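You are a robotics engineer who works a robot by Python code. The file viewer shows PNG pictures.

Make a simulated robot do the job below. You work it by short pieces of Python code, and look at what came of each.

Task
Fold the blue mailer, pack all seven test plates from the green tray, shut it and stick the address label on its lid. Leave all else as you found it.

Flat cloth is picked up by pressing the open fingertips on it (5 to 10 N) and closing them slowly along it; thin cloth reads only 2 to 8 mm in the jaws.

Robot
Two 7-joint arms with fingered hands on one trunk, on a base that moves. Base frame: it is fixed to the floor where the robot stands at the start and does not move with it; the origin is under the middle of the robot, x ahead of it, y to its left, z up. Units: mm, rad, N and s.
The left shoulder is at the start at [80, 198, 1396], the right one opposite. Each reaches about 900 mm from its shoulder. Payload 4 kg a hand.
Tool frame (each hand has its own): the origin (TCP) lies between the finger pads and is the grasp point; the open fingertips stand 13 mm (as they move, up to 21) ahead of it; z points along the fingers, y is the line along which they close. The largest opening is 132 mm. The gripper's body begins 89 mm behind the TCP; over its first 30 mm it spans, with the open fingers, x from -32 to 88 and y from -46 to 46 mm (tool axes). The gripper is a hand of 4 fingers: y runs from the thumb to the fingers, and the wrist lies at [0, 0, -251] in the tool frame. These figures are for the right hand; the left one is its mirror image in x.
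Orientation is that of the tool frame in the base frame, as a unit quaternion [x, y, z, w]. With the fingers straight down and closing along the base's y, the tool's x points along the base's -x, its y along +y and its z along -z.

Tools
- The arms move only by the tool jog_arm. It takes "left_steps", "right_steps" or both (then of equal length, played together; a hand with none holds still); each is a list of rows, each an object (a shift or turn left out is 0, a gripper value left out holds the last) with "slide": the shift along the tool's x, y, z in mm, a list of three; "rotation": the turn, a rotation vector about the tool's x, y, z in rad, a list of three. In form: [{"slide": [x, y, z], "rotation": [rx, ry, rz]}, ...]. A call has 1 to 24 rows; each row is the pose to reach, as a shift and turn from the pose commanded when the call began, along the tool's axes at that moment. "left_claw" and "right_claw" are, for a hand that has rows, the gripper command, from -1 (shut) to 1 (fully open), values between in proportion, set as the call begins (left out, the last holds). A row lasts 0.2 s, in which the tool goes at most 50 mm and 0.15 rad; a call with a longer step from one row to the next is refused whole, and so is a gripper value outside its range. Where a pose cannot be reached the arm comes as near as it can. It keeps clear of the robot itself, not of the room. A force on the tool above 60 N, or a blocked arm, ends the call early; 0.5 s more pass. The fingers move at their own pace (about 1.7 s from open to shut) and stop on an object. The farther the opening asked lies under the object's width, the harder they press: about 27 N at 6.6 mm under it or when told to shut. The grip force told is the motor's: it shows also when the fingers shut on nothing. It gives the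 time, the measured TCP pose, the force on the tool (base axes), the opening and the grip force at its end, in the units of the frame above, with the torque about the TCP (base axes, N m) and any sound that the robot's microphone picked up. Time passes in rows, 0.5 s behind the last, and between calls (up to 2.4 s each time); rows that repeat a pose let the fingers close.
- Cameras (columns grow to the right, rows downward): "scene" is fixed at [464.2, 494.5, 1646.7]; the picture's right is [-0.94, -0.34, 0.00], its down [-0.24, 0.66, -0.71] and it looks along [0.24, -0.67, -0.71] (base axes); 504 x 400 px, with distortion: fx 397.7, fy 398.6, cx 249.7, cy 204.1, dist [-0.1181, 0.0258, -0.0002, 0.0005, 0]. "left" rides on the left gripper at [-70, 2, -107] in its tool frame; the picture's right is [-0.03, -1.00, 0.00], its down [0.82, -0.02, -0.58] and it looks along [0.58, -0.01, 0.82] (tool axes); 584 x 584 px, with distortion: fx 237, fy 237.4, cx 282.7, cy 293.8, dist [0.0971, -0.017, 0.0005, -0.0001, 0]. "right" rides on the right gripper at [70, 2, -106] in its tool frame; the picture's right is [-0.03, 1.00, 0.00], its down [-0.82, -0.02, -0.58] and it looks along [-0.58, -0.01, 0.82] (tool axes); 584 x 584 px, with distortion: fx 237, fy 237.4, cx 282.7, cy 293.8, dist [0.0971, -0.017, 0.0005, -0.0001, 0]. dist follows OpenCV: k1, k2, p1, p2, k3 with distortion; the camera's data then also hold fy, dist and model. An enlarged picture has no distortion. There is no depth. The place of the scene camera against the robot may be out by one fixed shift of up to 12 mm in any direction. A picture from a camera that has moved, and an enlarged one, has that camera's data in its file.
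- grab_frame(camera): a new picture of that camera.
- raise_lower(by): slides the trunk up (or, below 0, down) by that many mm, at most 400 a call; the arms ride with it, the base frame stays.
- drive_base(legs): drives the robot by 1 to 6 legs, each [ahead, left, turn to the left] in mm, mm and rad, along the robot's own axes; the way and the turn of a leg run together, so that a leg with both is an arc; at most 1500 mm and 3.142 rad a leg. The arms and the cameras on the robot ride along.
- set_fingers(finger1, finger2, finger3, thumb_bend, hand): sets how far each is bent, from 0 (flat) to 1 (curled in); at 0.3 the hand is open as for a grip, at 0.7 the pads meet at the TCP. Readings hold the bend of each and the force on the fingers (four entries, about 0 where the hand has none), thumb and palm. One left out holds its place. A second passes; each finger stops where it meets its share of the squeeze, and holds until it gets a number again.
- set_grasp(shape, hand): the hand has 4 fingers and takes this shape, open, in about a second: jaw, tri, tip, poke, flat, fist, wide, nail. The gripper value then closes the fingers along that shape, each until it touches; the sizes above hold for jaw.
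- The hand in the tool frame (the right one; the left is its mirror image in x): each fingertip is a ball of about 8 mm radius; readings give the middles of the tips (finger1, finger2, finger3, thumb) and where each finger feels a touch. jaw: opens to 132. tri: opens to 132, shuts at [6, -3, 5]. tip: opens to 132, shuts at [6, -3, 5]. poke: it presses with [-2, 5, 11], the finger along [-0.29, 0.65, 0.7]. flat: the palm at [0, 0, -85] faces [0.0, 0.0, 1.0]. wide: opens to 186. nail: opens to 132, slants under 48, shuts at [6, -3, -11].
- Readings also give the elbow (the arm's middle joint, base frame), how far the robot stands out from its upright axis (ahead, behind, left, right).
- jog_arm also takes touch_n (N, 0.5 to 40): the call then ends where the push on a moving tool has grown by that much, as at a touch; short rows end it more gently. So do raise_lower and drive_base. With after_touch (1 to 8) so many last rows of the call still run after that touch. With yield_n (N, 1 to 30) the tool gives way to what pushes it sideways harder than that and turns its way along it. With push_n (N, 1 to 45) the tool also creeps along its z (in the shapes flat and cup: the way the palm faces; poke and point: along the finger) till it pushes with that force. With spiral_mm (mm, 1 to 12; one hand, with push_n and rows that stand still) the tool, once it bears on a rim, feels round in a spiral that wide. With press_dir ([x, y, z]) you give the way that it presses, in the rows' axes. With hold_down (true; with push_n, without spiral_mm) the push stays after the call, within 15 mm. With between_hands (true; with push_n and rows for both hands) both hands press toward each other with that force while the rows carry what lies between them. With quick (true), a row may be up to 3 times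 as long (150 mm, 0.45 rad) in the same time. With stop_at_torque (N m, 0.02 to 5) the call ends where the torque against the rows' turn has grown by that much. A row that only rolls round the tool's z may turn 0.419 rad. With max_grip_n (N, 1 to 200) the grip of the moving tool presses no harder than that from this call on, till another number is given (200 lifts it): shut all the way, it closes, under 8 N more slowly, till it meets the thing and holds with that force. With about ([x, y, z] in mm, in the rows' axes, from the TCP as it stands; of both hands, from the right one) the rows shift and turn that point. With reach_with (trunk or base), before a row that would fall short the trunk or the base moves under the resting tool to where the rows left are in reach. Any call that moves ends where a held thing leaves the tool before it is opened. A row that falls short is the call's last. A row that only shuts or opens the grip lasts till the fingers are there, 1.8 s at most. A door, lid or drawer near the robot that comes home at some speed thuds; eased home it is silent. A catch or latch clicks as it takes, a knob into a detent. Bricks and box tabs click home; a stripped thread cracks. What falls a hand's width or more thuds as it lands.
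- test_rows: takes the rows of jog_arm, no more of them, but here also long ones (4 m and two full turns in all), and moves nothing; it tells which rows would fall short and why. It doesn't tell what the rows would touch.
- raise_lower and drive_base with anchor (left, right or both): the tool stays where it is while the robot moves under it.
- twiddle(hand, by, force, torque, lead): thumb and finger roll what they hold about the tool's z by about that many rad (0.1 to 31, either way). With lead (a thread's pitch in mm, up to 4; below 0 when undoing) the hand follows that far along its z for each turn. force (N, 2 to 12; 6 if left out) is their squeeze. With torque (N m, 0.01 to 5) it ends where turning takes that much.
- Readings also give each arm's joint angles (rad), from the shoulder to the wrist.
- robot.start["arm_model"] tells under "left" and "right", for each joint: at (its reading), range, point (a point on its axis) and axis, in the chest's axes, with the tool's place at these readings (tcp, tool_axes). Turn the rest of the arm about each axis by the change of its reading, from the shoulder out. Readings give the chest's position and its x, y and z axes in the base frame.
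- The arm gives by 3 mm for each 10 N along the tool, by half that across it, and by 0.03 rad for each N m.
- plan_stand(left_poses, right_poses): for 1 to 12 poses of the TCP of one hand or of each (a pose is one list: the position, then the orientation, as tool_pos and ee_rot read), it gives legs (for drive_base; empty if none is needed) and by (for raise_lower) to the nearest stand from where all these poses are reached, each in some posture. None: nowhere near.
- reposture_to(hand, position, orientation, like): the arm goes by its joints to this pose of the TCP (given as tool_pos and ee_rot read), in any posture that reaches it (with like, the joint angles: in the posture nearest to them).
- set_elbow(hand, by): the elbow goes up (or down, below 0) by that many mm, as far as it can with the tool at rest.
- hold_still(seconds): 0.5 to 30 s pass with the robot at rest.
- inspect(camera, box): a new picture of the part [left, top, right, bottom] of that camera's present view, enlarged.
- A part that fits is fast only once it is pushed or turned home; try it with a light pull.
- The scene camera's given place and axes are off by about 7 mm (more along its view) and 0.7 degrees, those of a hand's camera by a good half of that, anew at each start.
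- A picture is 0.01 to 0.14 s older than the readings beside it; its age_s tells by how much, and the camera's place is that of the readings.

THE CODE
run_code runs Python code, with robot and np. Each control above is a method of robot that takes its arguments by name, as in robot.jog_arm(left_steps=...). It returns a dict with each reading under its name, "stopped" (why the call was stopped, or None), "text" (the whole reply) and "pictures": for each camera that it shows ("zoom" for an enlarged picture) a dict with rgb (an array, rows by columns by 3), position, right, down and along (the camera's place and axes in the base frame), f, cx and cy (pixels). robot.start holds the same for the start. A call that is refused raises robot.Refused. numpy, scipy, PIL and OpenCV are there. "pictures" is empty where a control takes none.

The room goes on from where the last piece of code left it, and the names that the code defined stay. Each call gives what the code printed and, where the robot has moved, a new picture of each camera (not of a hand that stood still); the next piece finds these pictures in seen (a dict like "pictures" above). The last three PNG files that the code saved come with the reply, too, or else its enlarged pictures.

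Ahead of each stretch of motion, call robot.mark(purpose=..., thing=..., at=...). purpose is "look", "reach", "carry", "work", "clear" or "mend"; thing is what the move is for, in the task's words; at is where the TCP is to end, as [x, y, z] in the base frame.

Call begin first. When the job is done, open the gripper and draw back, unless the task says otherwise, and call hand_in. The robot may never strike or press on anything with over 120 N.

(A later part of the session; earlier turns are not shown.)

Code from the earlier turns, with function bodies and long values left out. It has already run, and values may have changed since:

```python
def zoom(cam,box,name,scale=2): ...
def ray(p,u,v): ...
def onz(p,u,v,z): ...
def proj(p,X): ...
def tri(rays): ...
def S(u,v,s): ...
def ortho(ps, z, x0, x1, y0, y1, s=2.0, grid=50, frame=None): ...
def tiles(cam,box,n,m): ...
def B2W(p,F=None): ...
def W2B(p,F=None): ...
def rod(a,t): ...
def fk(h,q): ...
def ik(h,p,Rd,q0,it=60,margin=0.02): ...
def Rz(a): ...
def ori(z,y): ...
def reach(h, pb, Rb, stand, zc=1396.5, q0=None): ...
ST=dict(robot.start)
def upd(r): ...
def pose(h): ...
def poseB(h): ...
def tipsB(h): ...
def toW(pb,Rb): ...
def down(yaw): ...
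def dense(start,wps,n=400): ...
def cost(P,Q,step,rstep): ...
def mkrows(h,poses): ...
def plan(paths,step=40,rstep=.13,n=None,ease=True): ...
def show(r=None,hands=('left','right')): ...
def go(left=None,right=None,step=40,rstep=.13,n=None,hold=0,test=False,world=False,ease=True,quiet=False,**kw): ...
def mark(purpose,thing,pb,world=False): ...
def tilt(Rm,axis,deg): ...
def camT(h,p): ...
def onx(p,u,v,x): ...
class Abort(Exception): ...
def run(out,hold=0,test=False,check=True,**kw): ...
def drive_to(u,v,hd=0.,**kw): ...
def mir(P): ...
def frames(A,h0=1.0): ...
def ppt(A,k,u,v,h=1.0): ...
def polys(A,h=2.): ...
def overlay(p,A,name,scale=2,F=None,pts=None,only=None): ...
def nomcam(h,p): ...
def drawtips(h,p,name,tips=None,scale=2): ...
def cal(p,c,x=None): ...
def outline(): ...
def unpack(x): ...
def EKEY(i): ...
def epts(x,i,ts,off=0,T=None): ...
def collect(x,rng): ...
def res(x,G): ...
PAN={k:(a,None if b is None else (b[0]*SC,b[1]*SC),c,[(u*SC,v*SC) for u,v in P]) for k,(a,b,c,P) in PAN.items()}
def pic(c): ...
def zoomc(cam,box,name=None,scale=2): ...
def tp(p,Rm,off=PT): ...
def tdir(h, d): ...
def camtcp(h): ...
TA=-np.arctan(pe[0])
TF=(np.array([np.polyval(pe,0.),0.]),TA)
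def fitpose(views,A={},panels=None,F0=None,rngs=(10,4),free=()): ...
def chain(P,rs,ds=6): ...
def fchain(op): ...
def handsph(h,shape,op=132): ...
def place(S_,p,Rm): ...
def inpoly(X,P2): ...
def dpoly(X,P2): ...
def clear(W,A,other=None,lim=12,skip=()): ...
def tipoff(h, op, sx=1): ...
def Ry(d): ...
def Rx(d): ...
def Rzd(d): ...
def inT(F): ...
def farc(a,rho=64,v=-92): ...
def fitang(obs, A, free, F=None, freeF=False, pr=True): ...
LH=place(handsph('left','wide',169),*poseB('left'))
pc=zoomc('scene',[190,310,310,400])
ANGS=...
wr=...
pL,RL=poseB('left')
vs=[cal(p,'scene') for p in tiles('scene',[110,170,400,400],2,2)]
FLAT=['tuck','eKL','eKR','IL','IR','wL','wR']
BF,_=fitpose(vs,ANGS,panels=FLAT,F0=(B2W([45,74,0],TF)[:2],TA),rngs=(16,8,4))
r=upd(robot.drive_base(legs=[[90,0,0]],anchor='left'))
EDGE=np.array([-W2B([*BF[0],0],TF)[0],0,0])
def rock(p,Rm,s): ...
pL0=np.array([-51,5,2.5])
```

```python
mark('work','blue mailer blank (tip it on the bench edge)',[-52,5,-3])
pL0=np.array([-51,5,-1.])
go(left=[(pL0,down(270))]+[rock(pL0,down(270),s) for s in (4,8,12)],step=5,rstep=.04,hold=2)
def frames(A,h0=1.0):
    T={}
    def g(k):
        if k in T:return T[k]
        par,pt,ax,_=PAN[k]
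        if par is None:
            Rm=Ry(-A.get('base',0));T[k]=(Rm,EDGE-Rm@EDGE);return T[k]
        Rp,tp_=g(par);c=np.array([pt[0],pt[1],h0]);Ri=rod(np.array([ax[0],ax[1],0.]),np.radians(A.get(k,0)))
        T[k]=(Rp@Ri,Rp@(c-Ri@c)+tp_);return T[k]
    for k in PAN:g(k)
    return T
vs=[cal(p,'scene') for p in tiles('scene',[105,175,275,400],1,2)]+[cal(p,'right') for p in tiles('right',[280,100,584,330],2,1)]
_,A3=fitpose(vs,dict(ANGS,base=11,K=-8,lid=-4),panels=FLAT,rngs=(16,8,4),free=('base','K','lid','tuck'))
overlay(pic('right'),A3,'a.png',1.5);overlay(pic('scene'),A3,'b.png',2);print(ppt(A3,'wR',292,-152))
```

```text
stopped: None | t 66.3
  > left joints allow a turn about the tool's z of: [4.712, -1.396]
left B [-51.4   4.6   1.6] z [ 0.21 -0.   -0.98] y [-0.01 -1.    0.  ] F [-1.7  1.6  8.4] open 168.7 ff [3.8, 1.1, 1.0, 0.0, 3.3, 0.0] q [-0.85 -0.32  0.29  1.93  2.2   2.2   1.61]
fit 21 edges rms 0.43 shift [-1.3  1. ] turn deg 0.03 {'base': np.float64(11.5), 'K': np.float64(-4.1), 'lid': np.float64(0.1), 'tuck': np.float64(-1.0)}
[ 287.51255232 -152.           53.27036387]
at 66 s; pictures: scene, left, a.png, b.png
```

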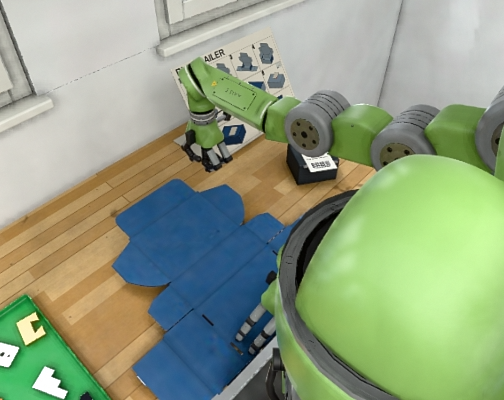

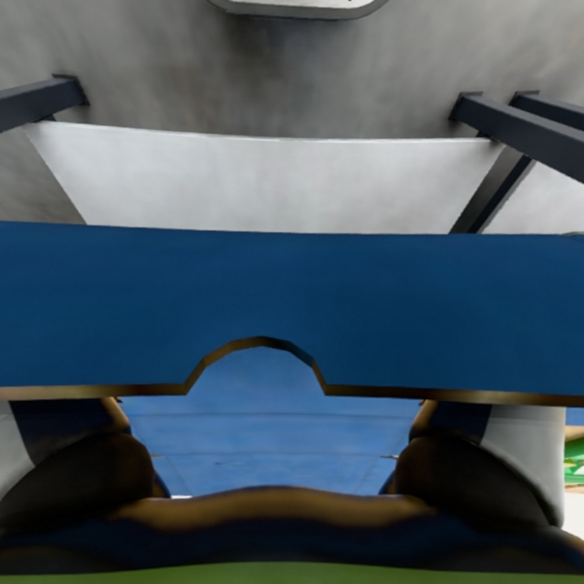

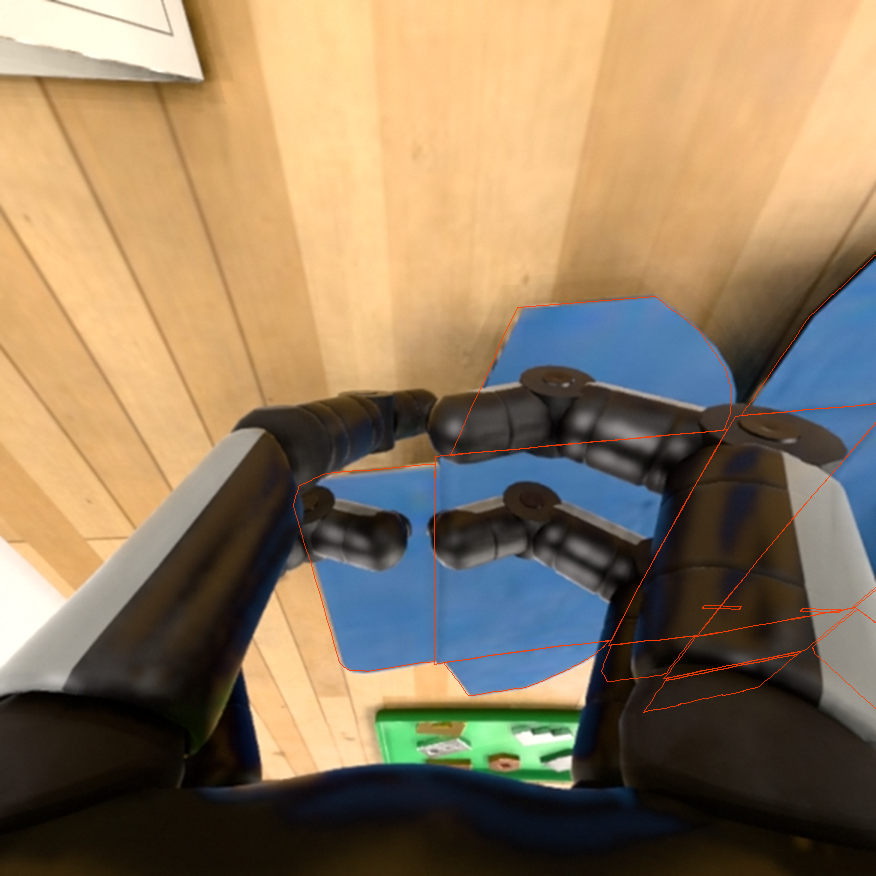

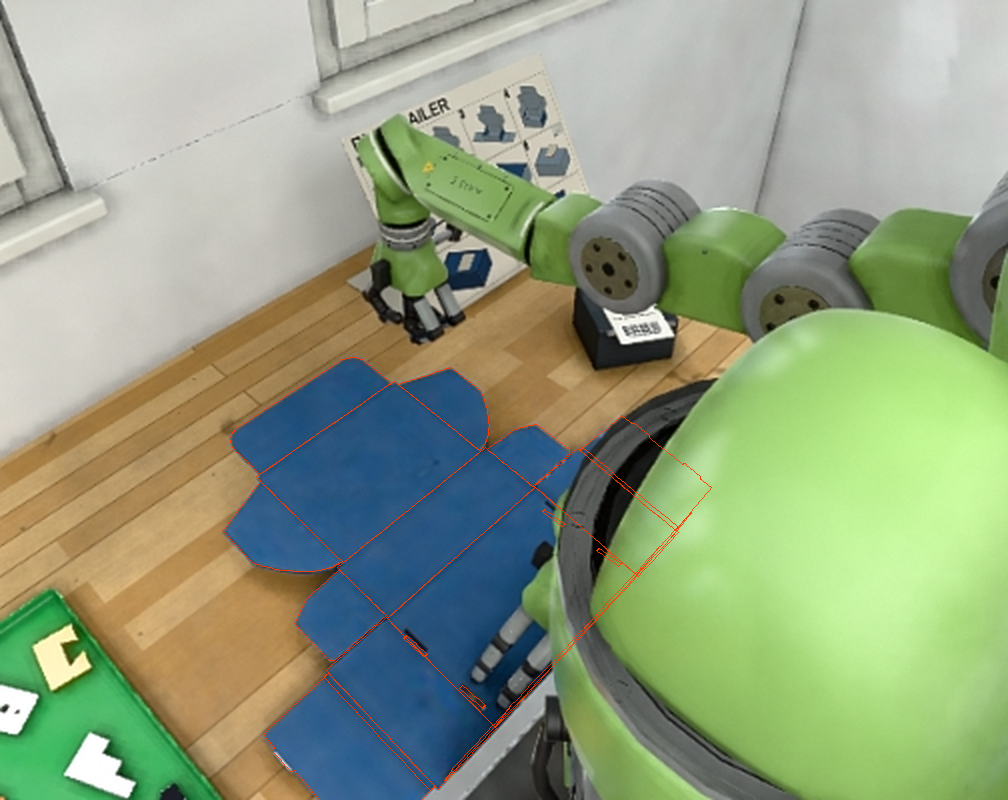

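```python
HP=handsph('right','poke')
def Rhook(al):return Ry(-np.interp(al,[0,45,100,165],[0,0,16,38]))@down(180)
def hookpt(al,v=-152):
    r=np.interp(al,[0,15,35,60,170],[206,203,198,196,194]);a=np.radians(al)
    return np.array([79+r*np.cos(a),v,1+r*np.sin(a)])
def settle(W,flex):
    # smallest K at which the thumb just clears wing/lid
    for K in np.arange(170,-5,-.5):
        e=flex*min(1,max(K,0)/40);A=dict(ANGS,K=K,lid=26*e,wR=16*e);T=frames(A);v=W['th']
        d=min((dpoly((v[:,:3]-T[p][1])@T[p][0],PAN[p][3])-v[:,3]).min() for p in('wR','lid'))
        if d<0:return A,(v[-1,:3]-T['wR'][1])@T['wR'][0]
    return None,None
for al in(8,15,25,40,60,80,95,110,130,150,160):
    W=place(HP,*tp(hookpt(al),Rhook(al)))
    for flex in(0,1):
        A,loc=settle(W,flex)
        if A:print(al,flex,'K',A['K'],'ball in wing',loc.round(),clear(W,A,lim=8))
        else:print(al,flex,'miss')
```

```text
8 0 K 12.5 ball in wing [ 283. -152.  -15.] th-wR:-0
8 1 K 8.0 ball in wing [ 283. -152.  -13.] th-wR:-2
15 0 K 19.0 ball in wing [ 282. -152.  -13.] th-wR:-1
15 1 K 12.5 ball in wing [ 282. -151.  -11.] th-wR:-2
25 0 K 28.5 ball in wing [ 279. -152.  -11.] th-wR:-1
25 1 K 19.0 ball in wing [ 280. -151.  -10.] th-wR:-2
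40 0 K 43.0 ball in wing [ 276. -152.   -9.] f3-wR:7 th-wR:-0
40 1 K 28.5 ball in wing [ 279. -152.   -6.] th-wR:-2
60 0 K 62.5 ball in wing [ 275. -152.   -8.] f3-wR:6 th-wR:-0
60 1 K 43.5 ball in wing [ 280. -151.   -8.] th-wR:-0
80 0 K 82.5 ball in wing [ 274. -152.   -8.] f2-wR:7 f3-wR:8 th-wR:-0
80 1 K 63.5 ball in wing [ 280. -152.   -8.] th-wR:-0
95 0 K 97.5 ball in wing [ 274. -152.   -8.] f2-wR:5 th-wR:-0
95 1 K 78.5 ball in wing [ 280. -152.   -8.] th-wR:-0
110 0 K 112.5 ball in wing [ 274. -152.   -8.] f2-wR:5 th-wR:-0
110 1 K 93.5 ball in wing [ 280. -152.   -8.] th-wR:-0
130 0 K 132.5 ball in wing [ 273. -152.   -8.] f2-wR:5 th-wR:-0
130 1 K 113.5 ball in wing [ 279. -152.   -8.] th-wR:-0
150 0 K 152.5 ball in wing [ 273. -152.   -8.] f2-wR:7 th-wR:-0
150 1 K 133.5 ball in wing [ 279. -152.   -8.] th-wR:-0
160 0 K 162.5 ball in wing [ 273. -152.   -7.] f2-wR:8 th-wR:-1
160 1 K 143.5 ball in wing [ 279. -152.   -8.] th-wR:-0
at 66 s; pictures: none, as the robot has not moved
```

```python
def hookpt(al,v=-152):
    r=np.interp(al,[0,15,35,60,170],[203,201,197,196,194]);a=np.radians(al)
    return np.array([79+r*np.cos(a),v,1+r*np.sin(a)])
mark('reach','blue mailer lid wing',[279,-152,38])
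go(right=[tp([308,-154,70],down(180)),tp([305,-152,36],down(180)),tp([292,-152,31],down(180)),tp([279,-152,32],down(180))],step=16)
print(tipsB('right')[3].round(1))
overlay(pic('right'),A3,'a.png',1.5);overlay(zoomc('scene',[180,150,260,230]),A3,'b.png',2)
```

```text
stopped: None | t 68.3
  > right joints allow a turn about the tool's z of: [3.665, -2.443]
right B [ 277.9 -150.9   36.9] z [-0.  0. -1.] y [-1. -0.  0.] F [0.1 0.  0. ] open 0.0 ff [0.1, 0.0, 0.0, 0.1, 0.0, 0.0] q [-0.06  0.67  0.31  0.63  2.5   1.97 -0.6 ]
[ 277.7 -151.4   31.7]
at 68 s; pictures: scene, right, a.png, b.png
```

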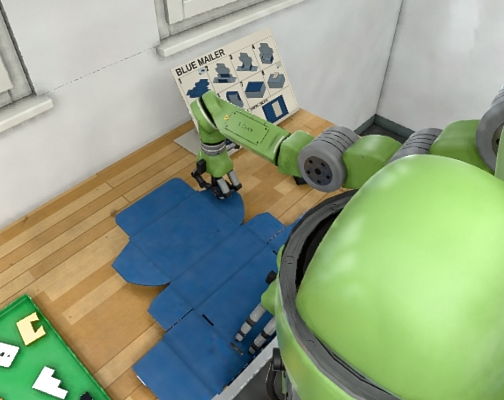

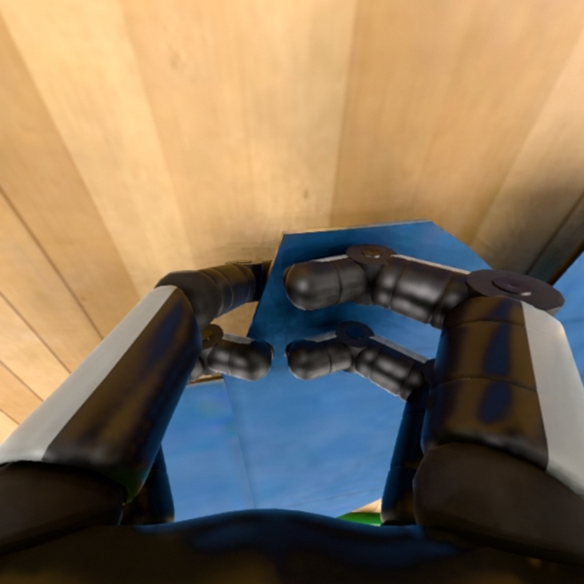

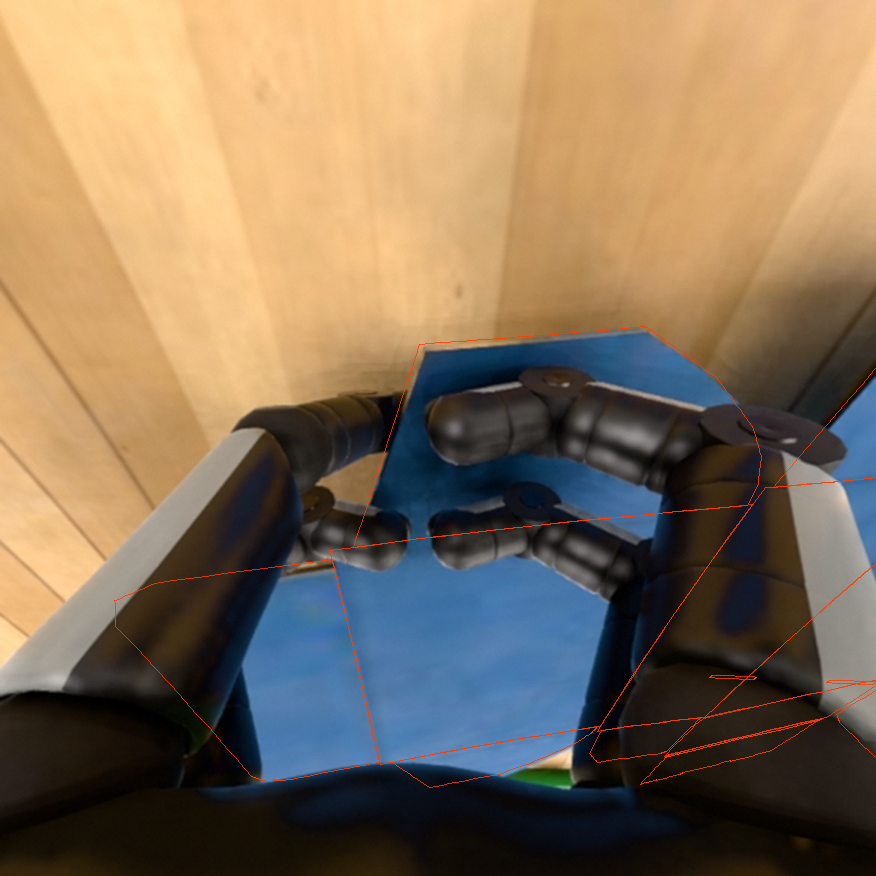

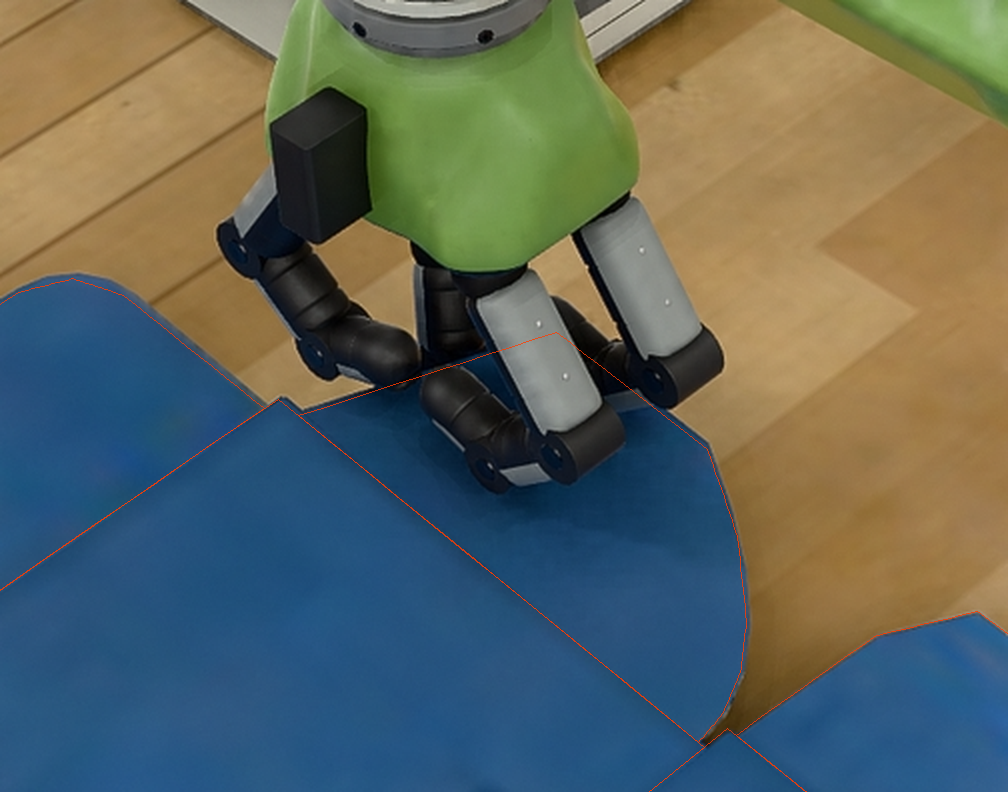

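```python
mark('work','blue mailer back wall',[232,-152,133])
go(left=[rock(pL0,down(270),s) for s in (6,0)]+[([-49,5,0],Ry(4)@down(270))],step=5,rstep=.05)
go(left=[poseB('left')],n=3,push_n=28,hold_down=True)
print(tipsB('left').round(1))
go(right=[tp(hookpt(a),Rhook(a)) for a in(13,20,28,35,42)],step=22,hold=1)
def lidfit(A,cams=('scene',),free=('base','K','lid','tuck','wR'),box=[100,120,290,400],rngs=(20,10,4)):
    vs=[cal(p,'scene') for p in tiles('scene',box,1,2)]
    return fitpose(vs,A,panels=FLAT,rngs=rngs,free=free)
_,A3=lidfit(dict(ANGS,K=38,lid=6,wR=8))
overlay(pic('right'),A3,'a.png',1.5);overlay(pic('scene'),A3,'b.png',2)
```

```text
stopped: None | t 70.2
  > left joints allow a turn about the tool's z of: [4.538, -1.745]
left B [-50.7   4.3   2.5] z [-0.06 -0.   -1.  ] y [-0. -1.  0.] F [-6.9 -0.8 17.4] open 167.6 ff [1.3, 7.2, 7.6, 0.0, 1.0, 0.0] q [-0.69 -0.22  0.39  1.74  2.16  2.54  1.28]
stopped: None | t 71.3
  > left joints allow a turn about the tool's z of: [4.538, -1.745]
left B [-50.    3.6   1.9] z [-0.05 -0.   -1.  ] y [ 0. -1.  0.] F [-7.8  1.9 29.1] open 168.9 ff [3.1, 10.5, 12.5, 0.1, 3.1, 0.0] q [-0.69 -0.22  0.38  1.74  2.18  2.52  1.29]
[[-67.8 -88.    9.9]
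 [-32.  -88.6   8.7]
 [-31.6  97.8   9.3]
 [-68.5  97.4   9.7]]
stopped: None | t 73.4
  > right joints allow a turn about the tool's z of: [4.189, -2.269]
right B [ 224.8 -154.1  136.7] z [ 0.01  0.   -1.  ] y [-1.  0. -0.] F [ 1.9 -0.6 -1.8] open 0.0 ff [0.0, 0.0, 0.0, 0.0, 1.9, 0.1] q [-0.06  0.31  0.84  0.78  2.16  2.5  -0.94]
fit 15 edges rms 0.24 shift [ 0.3 -0.8] turn deg 0.01 {'base': np.float64(0.6), 'K': np.float64(32.9), 'lid': np.float64(12.0), 'tuck': np.float64(4.2), 'wR': np.float64(11.1)}
at 74 s; pictures: scene, right, left, a.png, b.png
```

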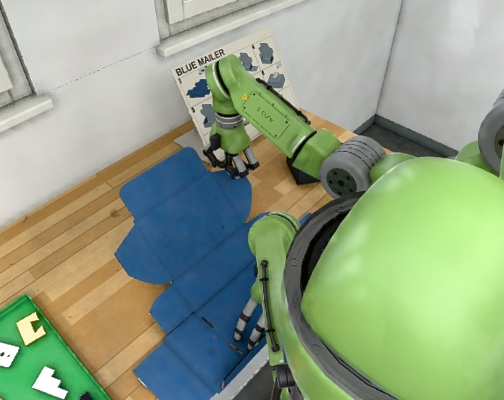

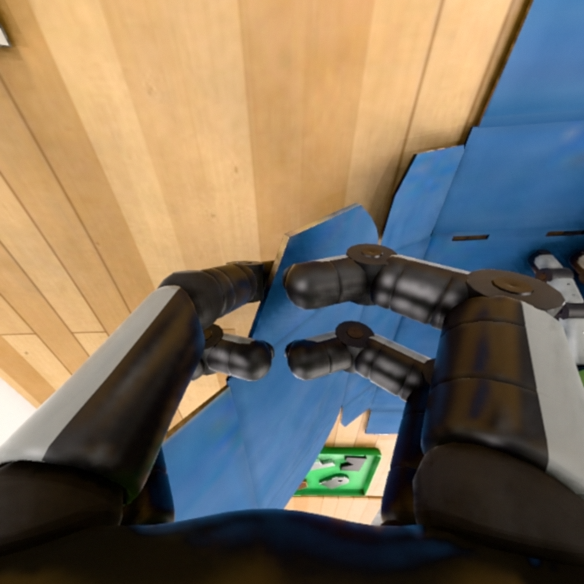

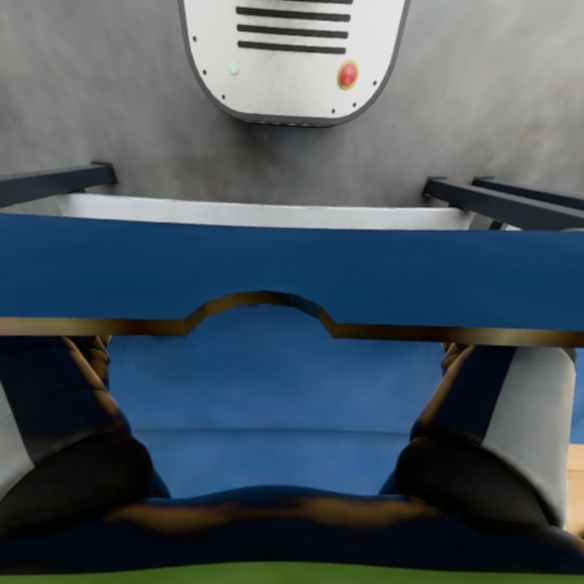

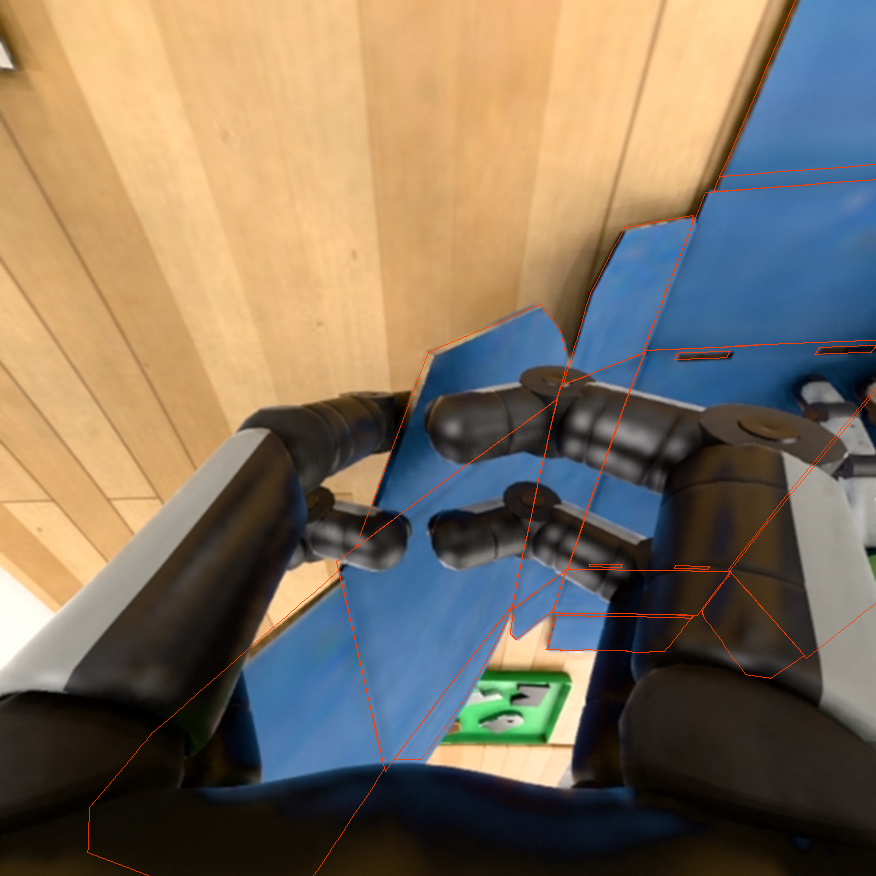

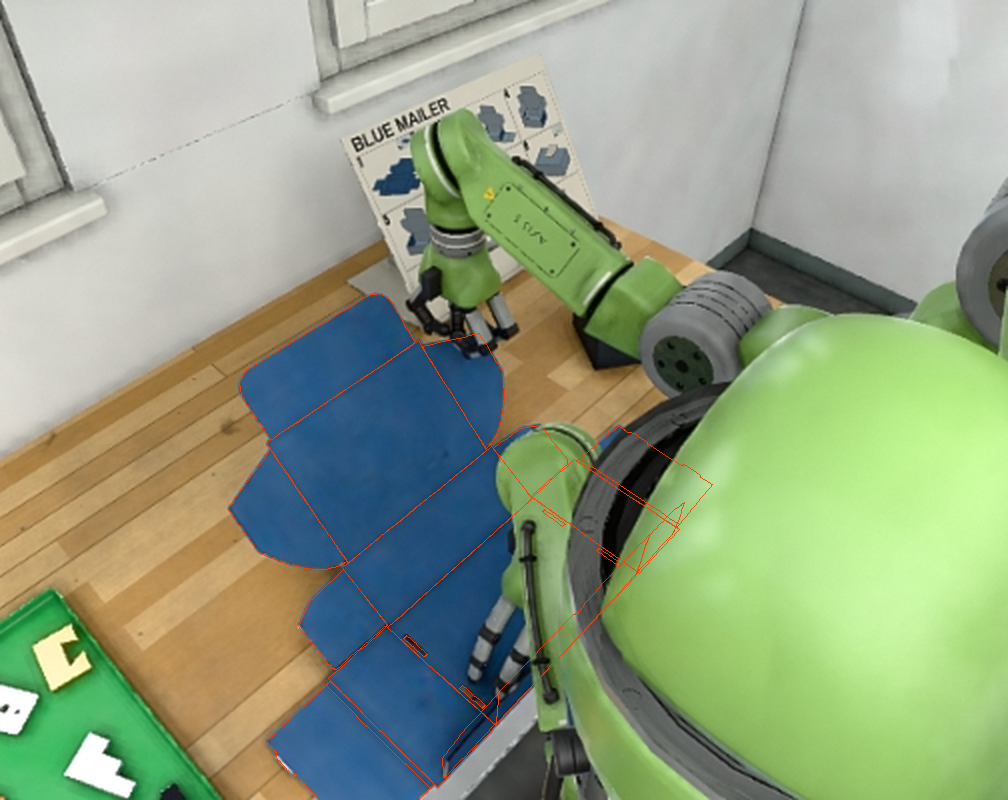

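```python
mark('work','blue mailer back wall',[38,-152,198])
go(right=[tp(hookpt(a),Rhook(a)) for a in(50,58,66,74,82,90,96,102)],step=30,hold=1)
overlay(pic('right'),dict(ANGS,K=86,lid=19,wR=11),'a.png',1.5);overlay(pic('scene'),dict(ANGS,K=86,lid=19,wR=11),'b.png',2)
go(right=[tp(hookpt(a),Rhook(a)) for a in(90,80,70,60,50)],step=35)
_,A3=lidfit(dict(ANGS,K=47,lid=4,wR=3))
overlay(pic('right'),A3,'c.png',1.5)
```

```text
stopped: None | t 75.8
  > right joints allow a turn about the tool's z of: [4.189, -2.094]
right B [  35.9 -151.4  201.6] z [ 0.29 -0.   -0.96] y [-0.96  0.   -0.29] F [ 1.2  0.6 -0.1] open 0.0 ff [0.0, 0.0, 0.0, 0.1, 0.9, 0.0] q [-0.12 -0.82  1.4   1.67  2.07  2.57 -0.96]
stopped: None | t 78.5
  > right joints allow a turn about the tool's z of: [4.189, -2.269]
right B [ 207.5 -150.5  152.6] z [ 0.02 -0.   -1.  ] y [-1.   -0.   -0.02] F [ 0.3 -0.2  0.9] open 0.0 ff [0.0, 0.0, 0.0, 0.0, 0.1, 0.1] q [-0.07  0.18  1.04  0.73  2.15  2.51 -0.94]
fit 11 edges rms 0.2 shift [-0.3 -0.3] turn deg -0.1 {'base': np.float64(-0.6), 'K': np.float64(52.7), 'lid': np.float64(-0.8), 'tuck': np.float64(3.2), 'wR': np.float64(2.4)}
at 78 s; pictures: scene, right, left, a.png, b.png, c.png
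```

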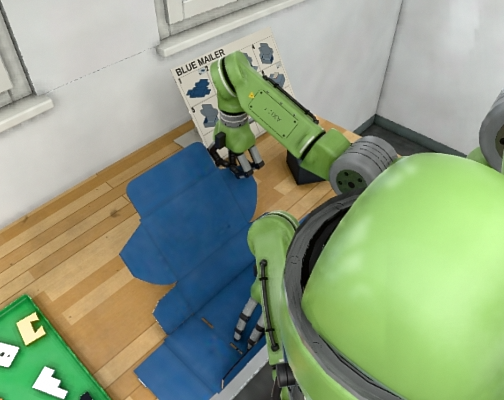

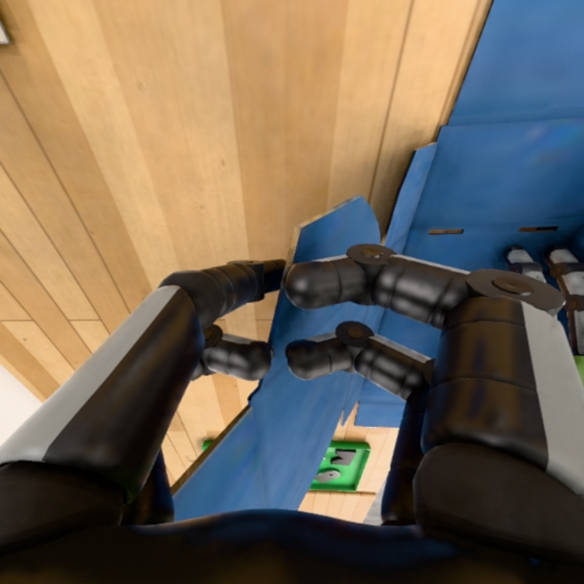

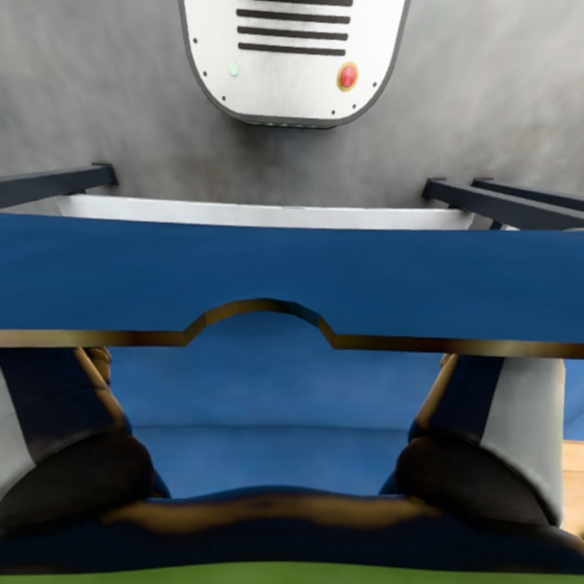

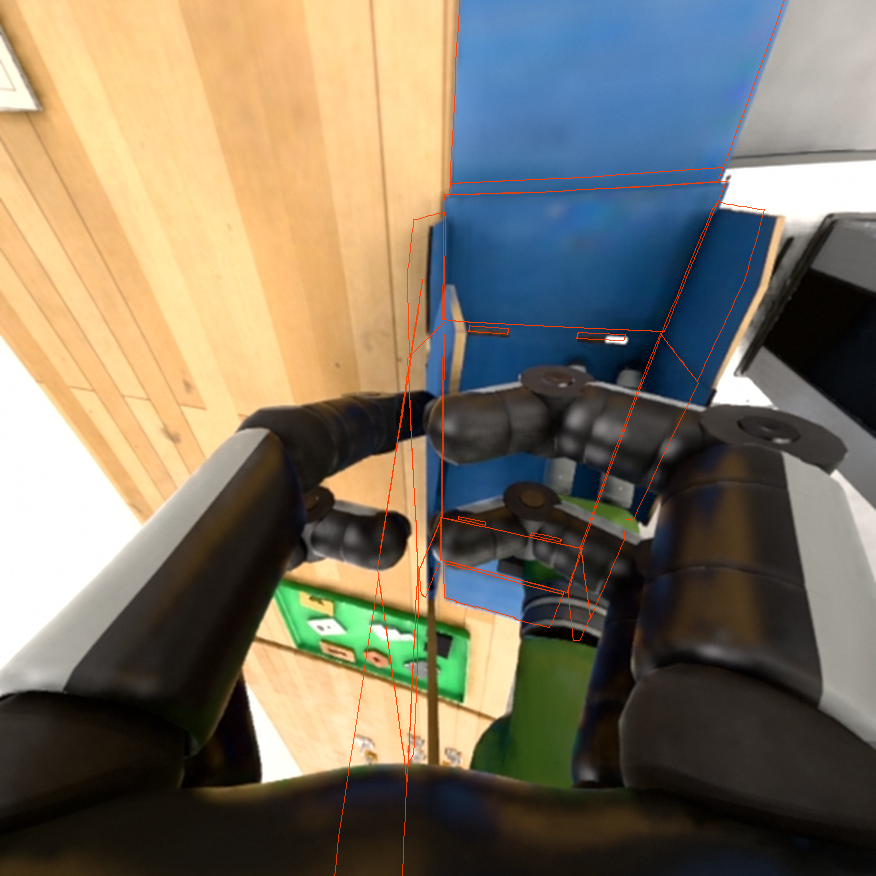

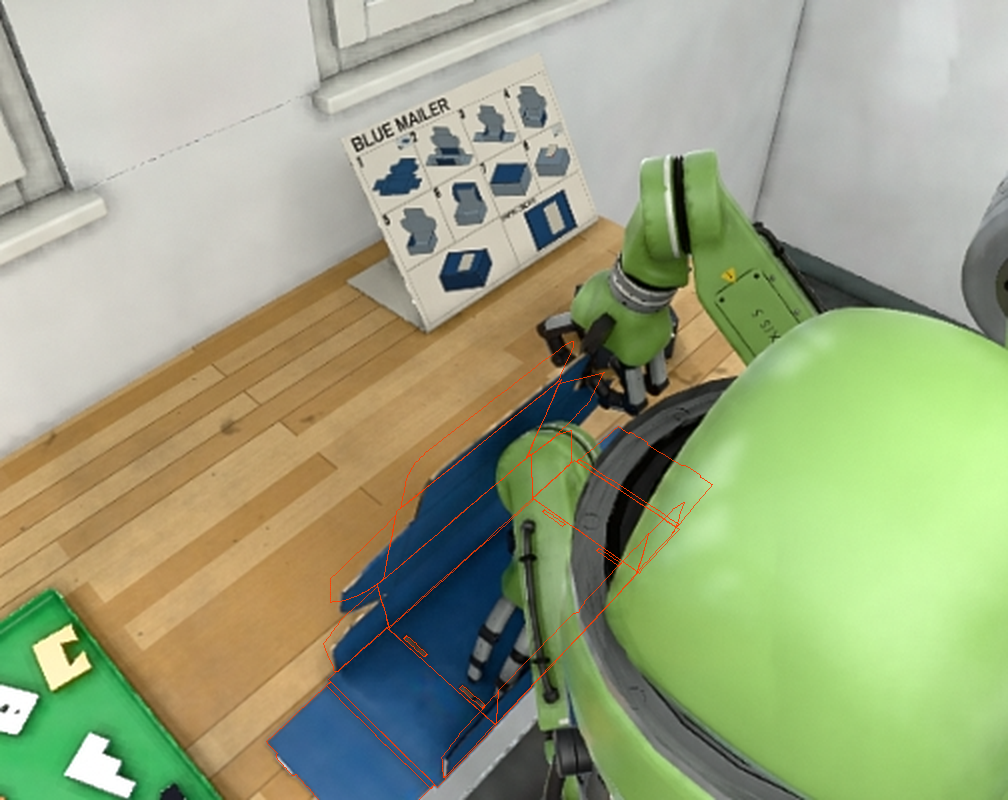

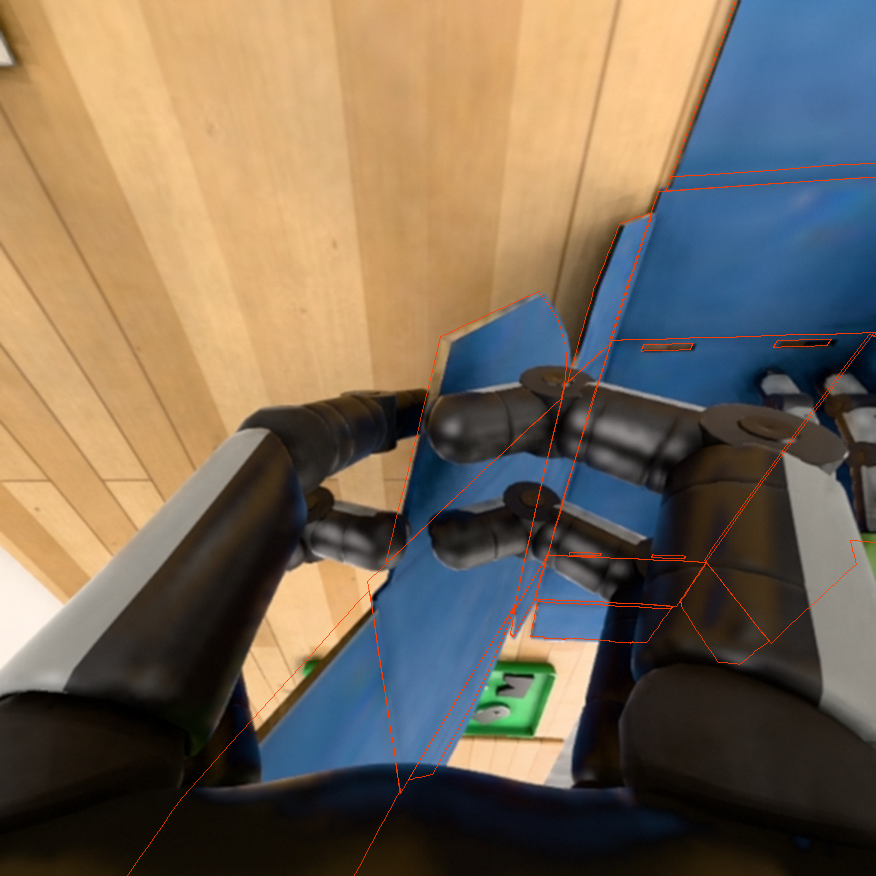

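```python
_hs=handsph
def handsph(h,shape,op=132):
    S_=_hs(h,shape,op);s=1 if h=='right' else -1
    S_['box']=np.array([[-42.*s,0,z,14] for z in(-110,-125,-140)]);return S_
HP=handsph('right','poke')
pLh=np.array([-8,250,15.5]);LH=place(handsph('left','jaw',50),pLh,down(270))
for K,l in((70,8),(90,14),(110,16),(125,16),(135,16),(142,16)):
    A=dict(ANGS,K=K,lid=l,wR=11);print(K,clear(LH,A,lim=20,skip=['IL','rL','SL']),'lid over F top',(ppt(A,'lid',160+110,0)).round())
for al in(110,130,140,150,155):
    W=place(HP,*tp(hookpt(al),Rhook(al)));A,loc=settle(W,.6);print(al,A['K'],loc.round(),clear(W,A,lim=10))
pL,RL=poseB('left')
wl=[(pL+[10,0,26],RL),([-15,120,45],down(270)),([-8,235,45],down(270)),([-8,250,30],down(270))]
go(left=wl,test=True)
go(right=[tp(hookpt(a),Rhook(a)) for a in range(60,156,5)],test=True)
```

```text
70  lid over F top [130.   0. 185.]
90  lid over F top [ 52.   0. 189.]
110  lid over F top [-13.   0. 166.]
125 f1-wL:16 lid over F top [-53.   0. 137.]
135 f1-wL:12 f2-eKL:14 lid over F top [-75.   0. 112.]
142 f1-wL:13 f2-eKL:11 lid over F top [-87.   0.  92.]
110 101.0 [ 276. -152.   -7.] f2-wR:8 th-wR:-1 box-tuck:5
130 121.0 [ 275. -152.   -7.] f2-wR:7 th-wR:-1
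140 131.0 [ 275. -152.   -7.] f2-wR:7 th-wR:-1
150 141.0 [ 275. -152.   -7.] f2-wR:8 th-wR:-1
155 146.0 [ 275. -152.   -7.] f2-wR:9 th-eFR:7 th-wR:-1
TEST 9 rows: every row is in reach
TEST 11 rows: every row is in reach
at 78 s; pictures: scene
```

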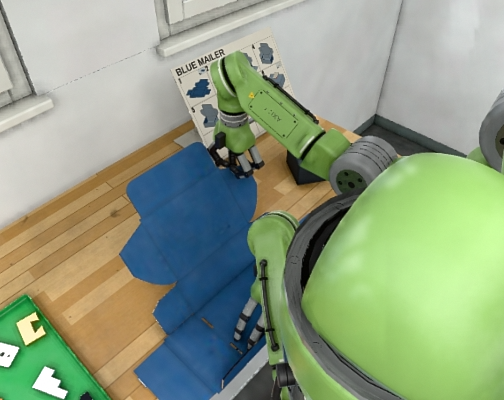

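```python
mark('reach','blue mailer left flap (hold)',[-8,250,16])
go(left=wl,left_claw=-0.44,step=35)
print(ST['left_fingertips'])
go(left=[([-8,250,19],down(270))],step=8,quiet=True)
go(left=[poseB('left')],n=3,push_n=20,hold_down=True)
print(tipsB('left').round(1))
overlay(pic('left'),dict(ANGS,K=53),'a.png',1.5)
mark('work','blue mailer back wall',[-62,-152,142])
go(right=[tp(hookpt(a),Rhook(a)) for a in range(55,136,5)],step=32,hold=1)
A4=dict(ANGS,K=126,lid=16,wR=11)
overlay(pic('right'),A4,'b.png',1.5);overlay(pic('scene'),A4,'c.png',2)
```

```text
stopped: None | t 81.0
  > left joints allow a turn about the tool's z of: [2.094, -2.618]
left B [ -8.2 251.2  18. ] z [-0.02 -0.   -1.  ] y [ 0. -1.  0.] F [ 0.  -0.1  0.3] open 41.6 ff [0.0, 0.1, 0.0, 0.0, 0.0, 0.0] q [ 0.14 -0.44  0.55  1.82  2.12  2.54  0.44]
[[-18.3, 20.0, 2.3], [17.7, 19.3, 1.3], [18.2, -19.8, 2.2], [-19.2, -30.1, 4.0]]
stopped: None | t 83.0
  > left joints allow a turn about the tool's z of: [2.967, -2.618]
left B [ -6.6 249.6  18. ] z [ 0.01 -0.   -1.  ] y [ 0. -1.  0.] F [-4.3 -0.  21.5] open 53.2 ff [5.8, 6.5, 6.1, 0.0, 2.4, 0.0] q [ 0.13 -0.43  0.51  1.85  2.17  2.48  0.49]
[[-23.9 215.8  13.2]
 [ 11.8 215.9  12.8]
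 [ 11.1 282.9  13.5]
 [-24.7 284.4  13.3]]
stopped: None | t 86.0
  > right joints allow a turn about the tool's z of: [3.491, -2.618]
right B [ -61.8 -150.5  143.2] z [ 0.47  0.01 -0.88] y [-0.88  0.   -0.47] F [1.8 0.5 1. ] open 0.0 ff [0.0, 0.0, 0.0, 0.1, 1.3, 0.0] q [-0.24 -1.02  0.67  2.44  2.4   1.96 -0.45]
at 86 s; pictures: scene, right, left, a.png, b.png, c.png
```

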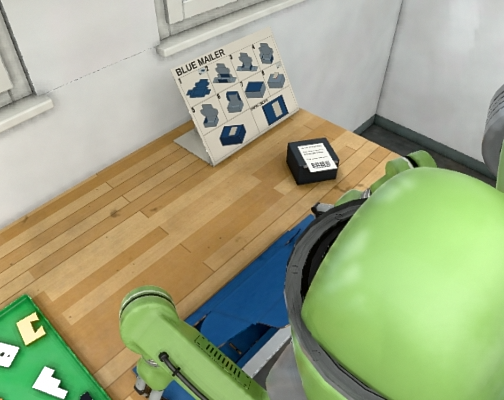

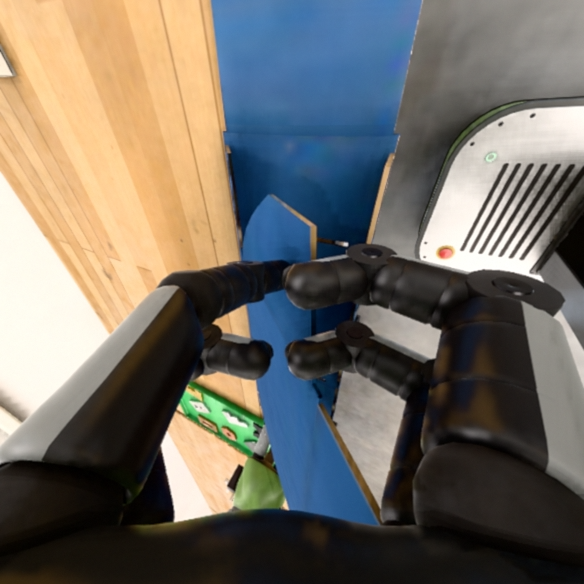

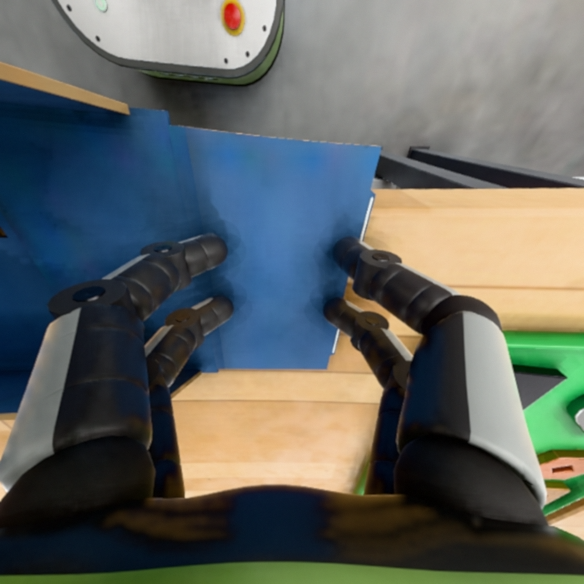

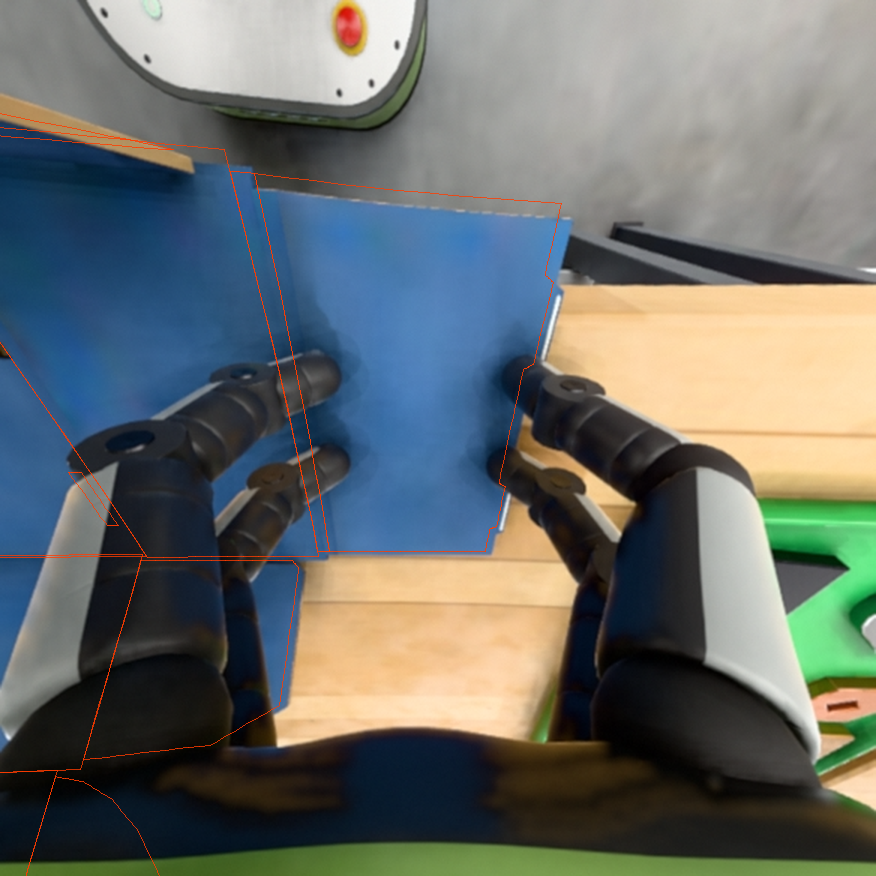

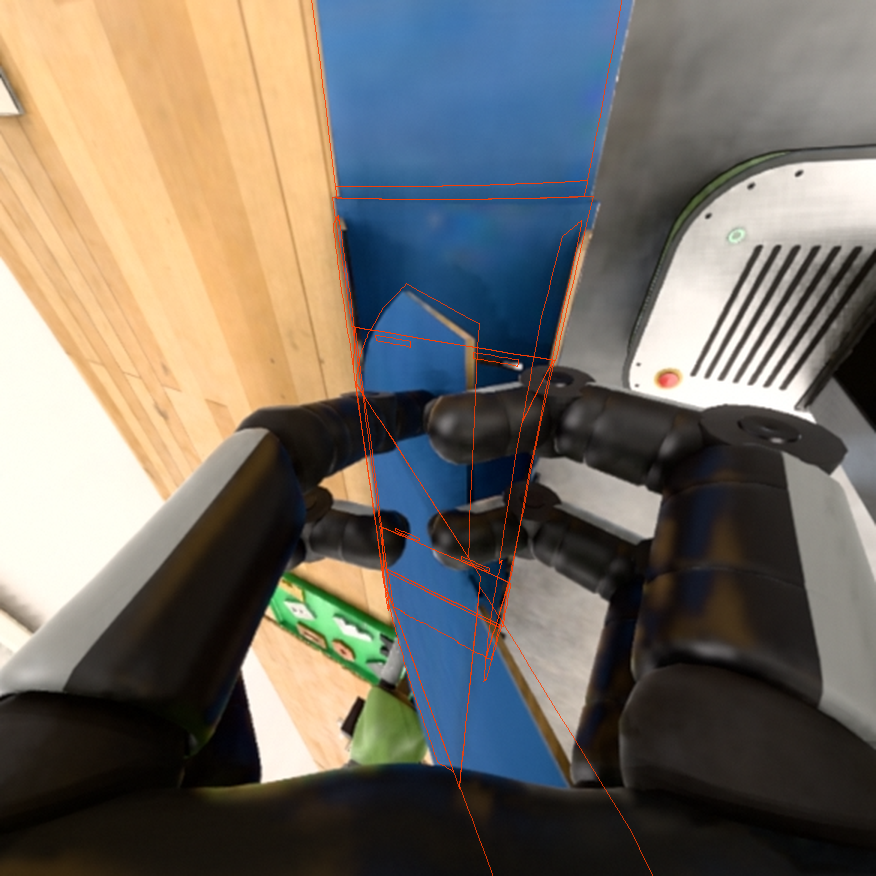

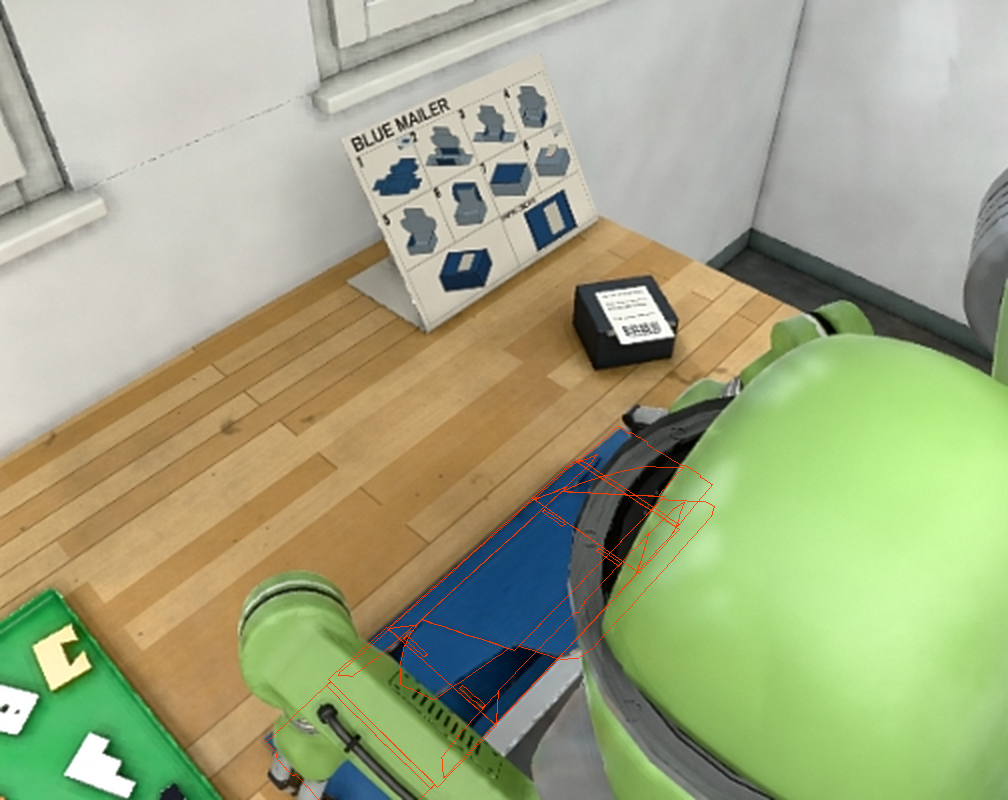

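```python
go(right=[tp(hookpt(a),Rhook(a)) for a in (140,144)],step=15,hold=2)
mark('clear','blue mailer back wall',[113,-152,196])
go(right=[tp(hookpt(a),Rhook(a)) for a in range(140,79,-5)],step=38)
A4=dict(ANGS,K=90)
overlay(pic('right'),A4,'a.png',1.5);overlay(pic('scene'),A4,'b.png',2);overlay(pic('left'),A4,'c.png',1.5)
```

```text
stopped: None | t 87.5
  > right joints allow a turn about the tool's z of: [3.142, -2.793]
right B [ -80.6 -151.7  121.6] z [ 0.51 -0.   -0.86] y [-0.86 -0.   -0.51] F [1.7 0.5 0.9] open 0.0 ff [0.0, 0.0, 0.1, 0.1, 1.6, 0.0] q [-0.31 -1.06  0.47  2.52  2.47  1.71 -0.24]
stopped: None | t 90.1
  > right joints allow a turn about the tool's z of: [4.189, -1.92]
right B [ 110.  -155.4  197.5] z [ 0.18  0.   -0.98] y [-0.98  0.   -0.18] F [-0.9 -2.   1.8] open 0.0 ff [0.0, 2.8, 0.1, 0.0, 0.0, 0.0] q [-0.08 -0.45  1.49  1.14  2.    2.69 -1.08]
at 90 s; pictures: scene, right, a.png, b.png, c.png
```

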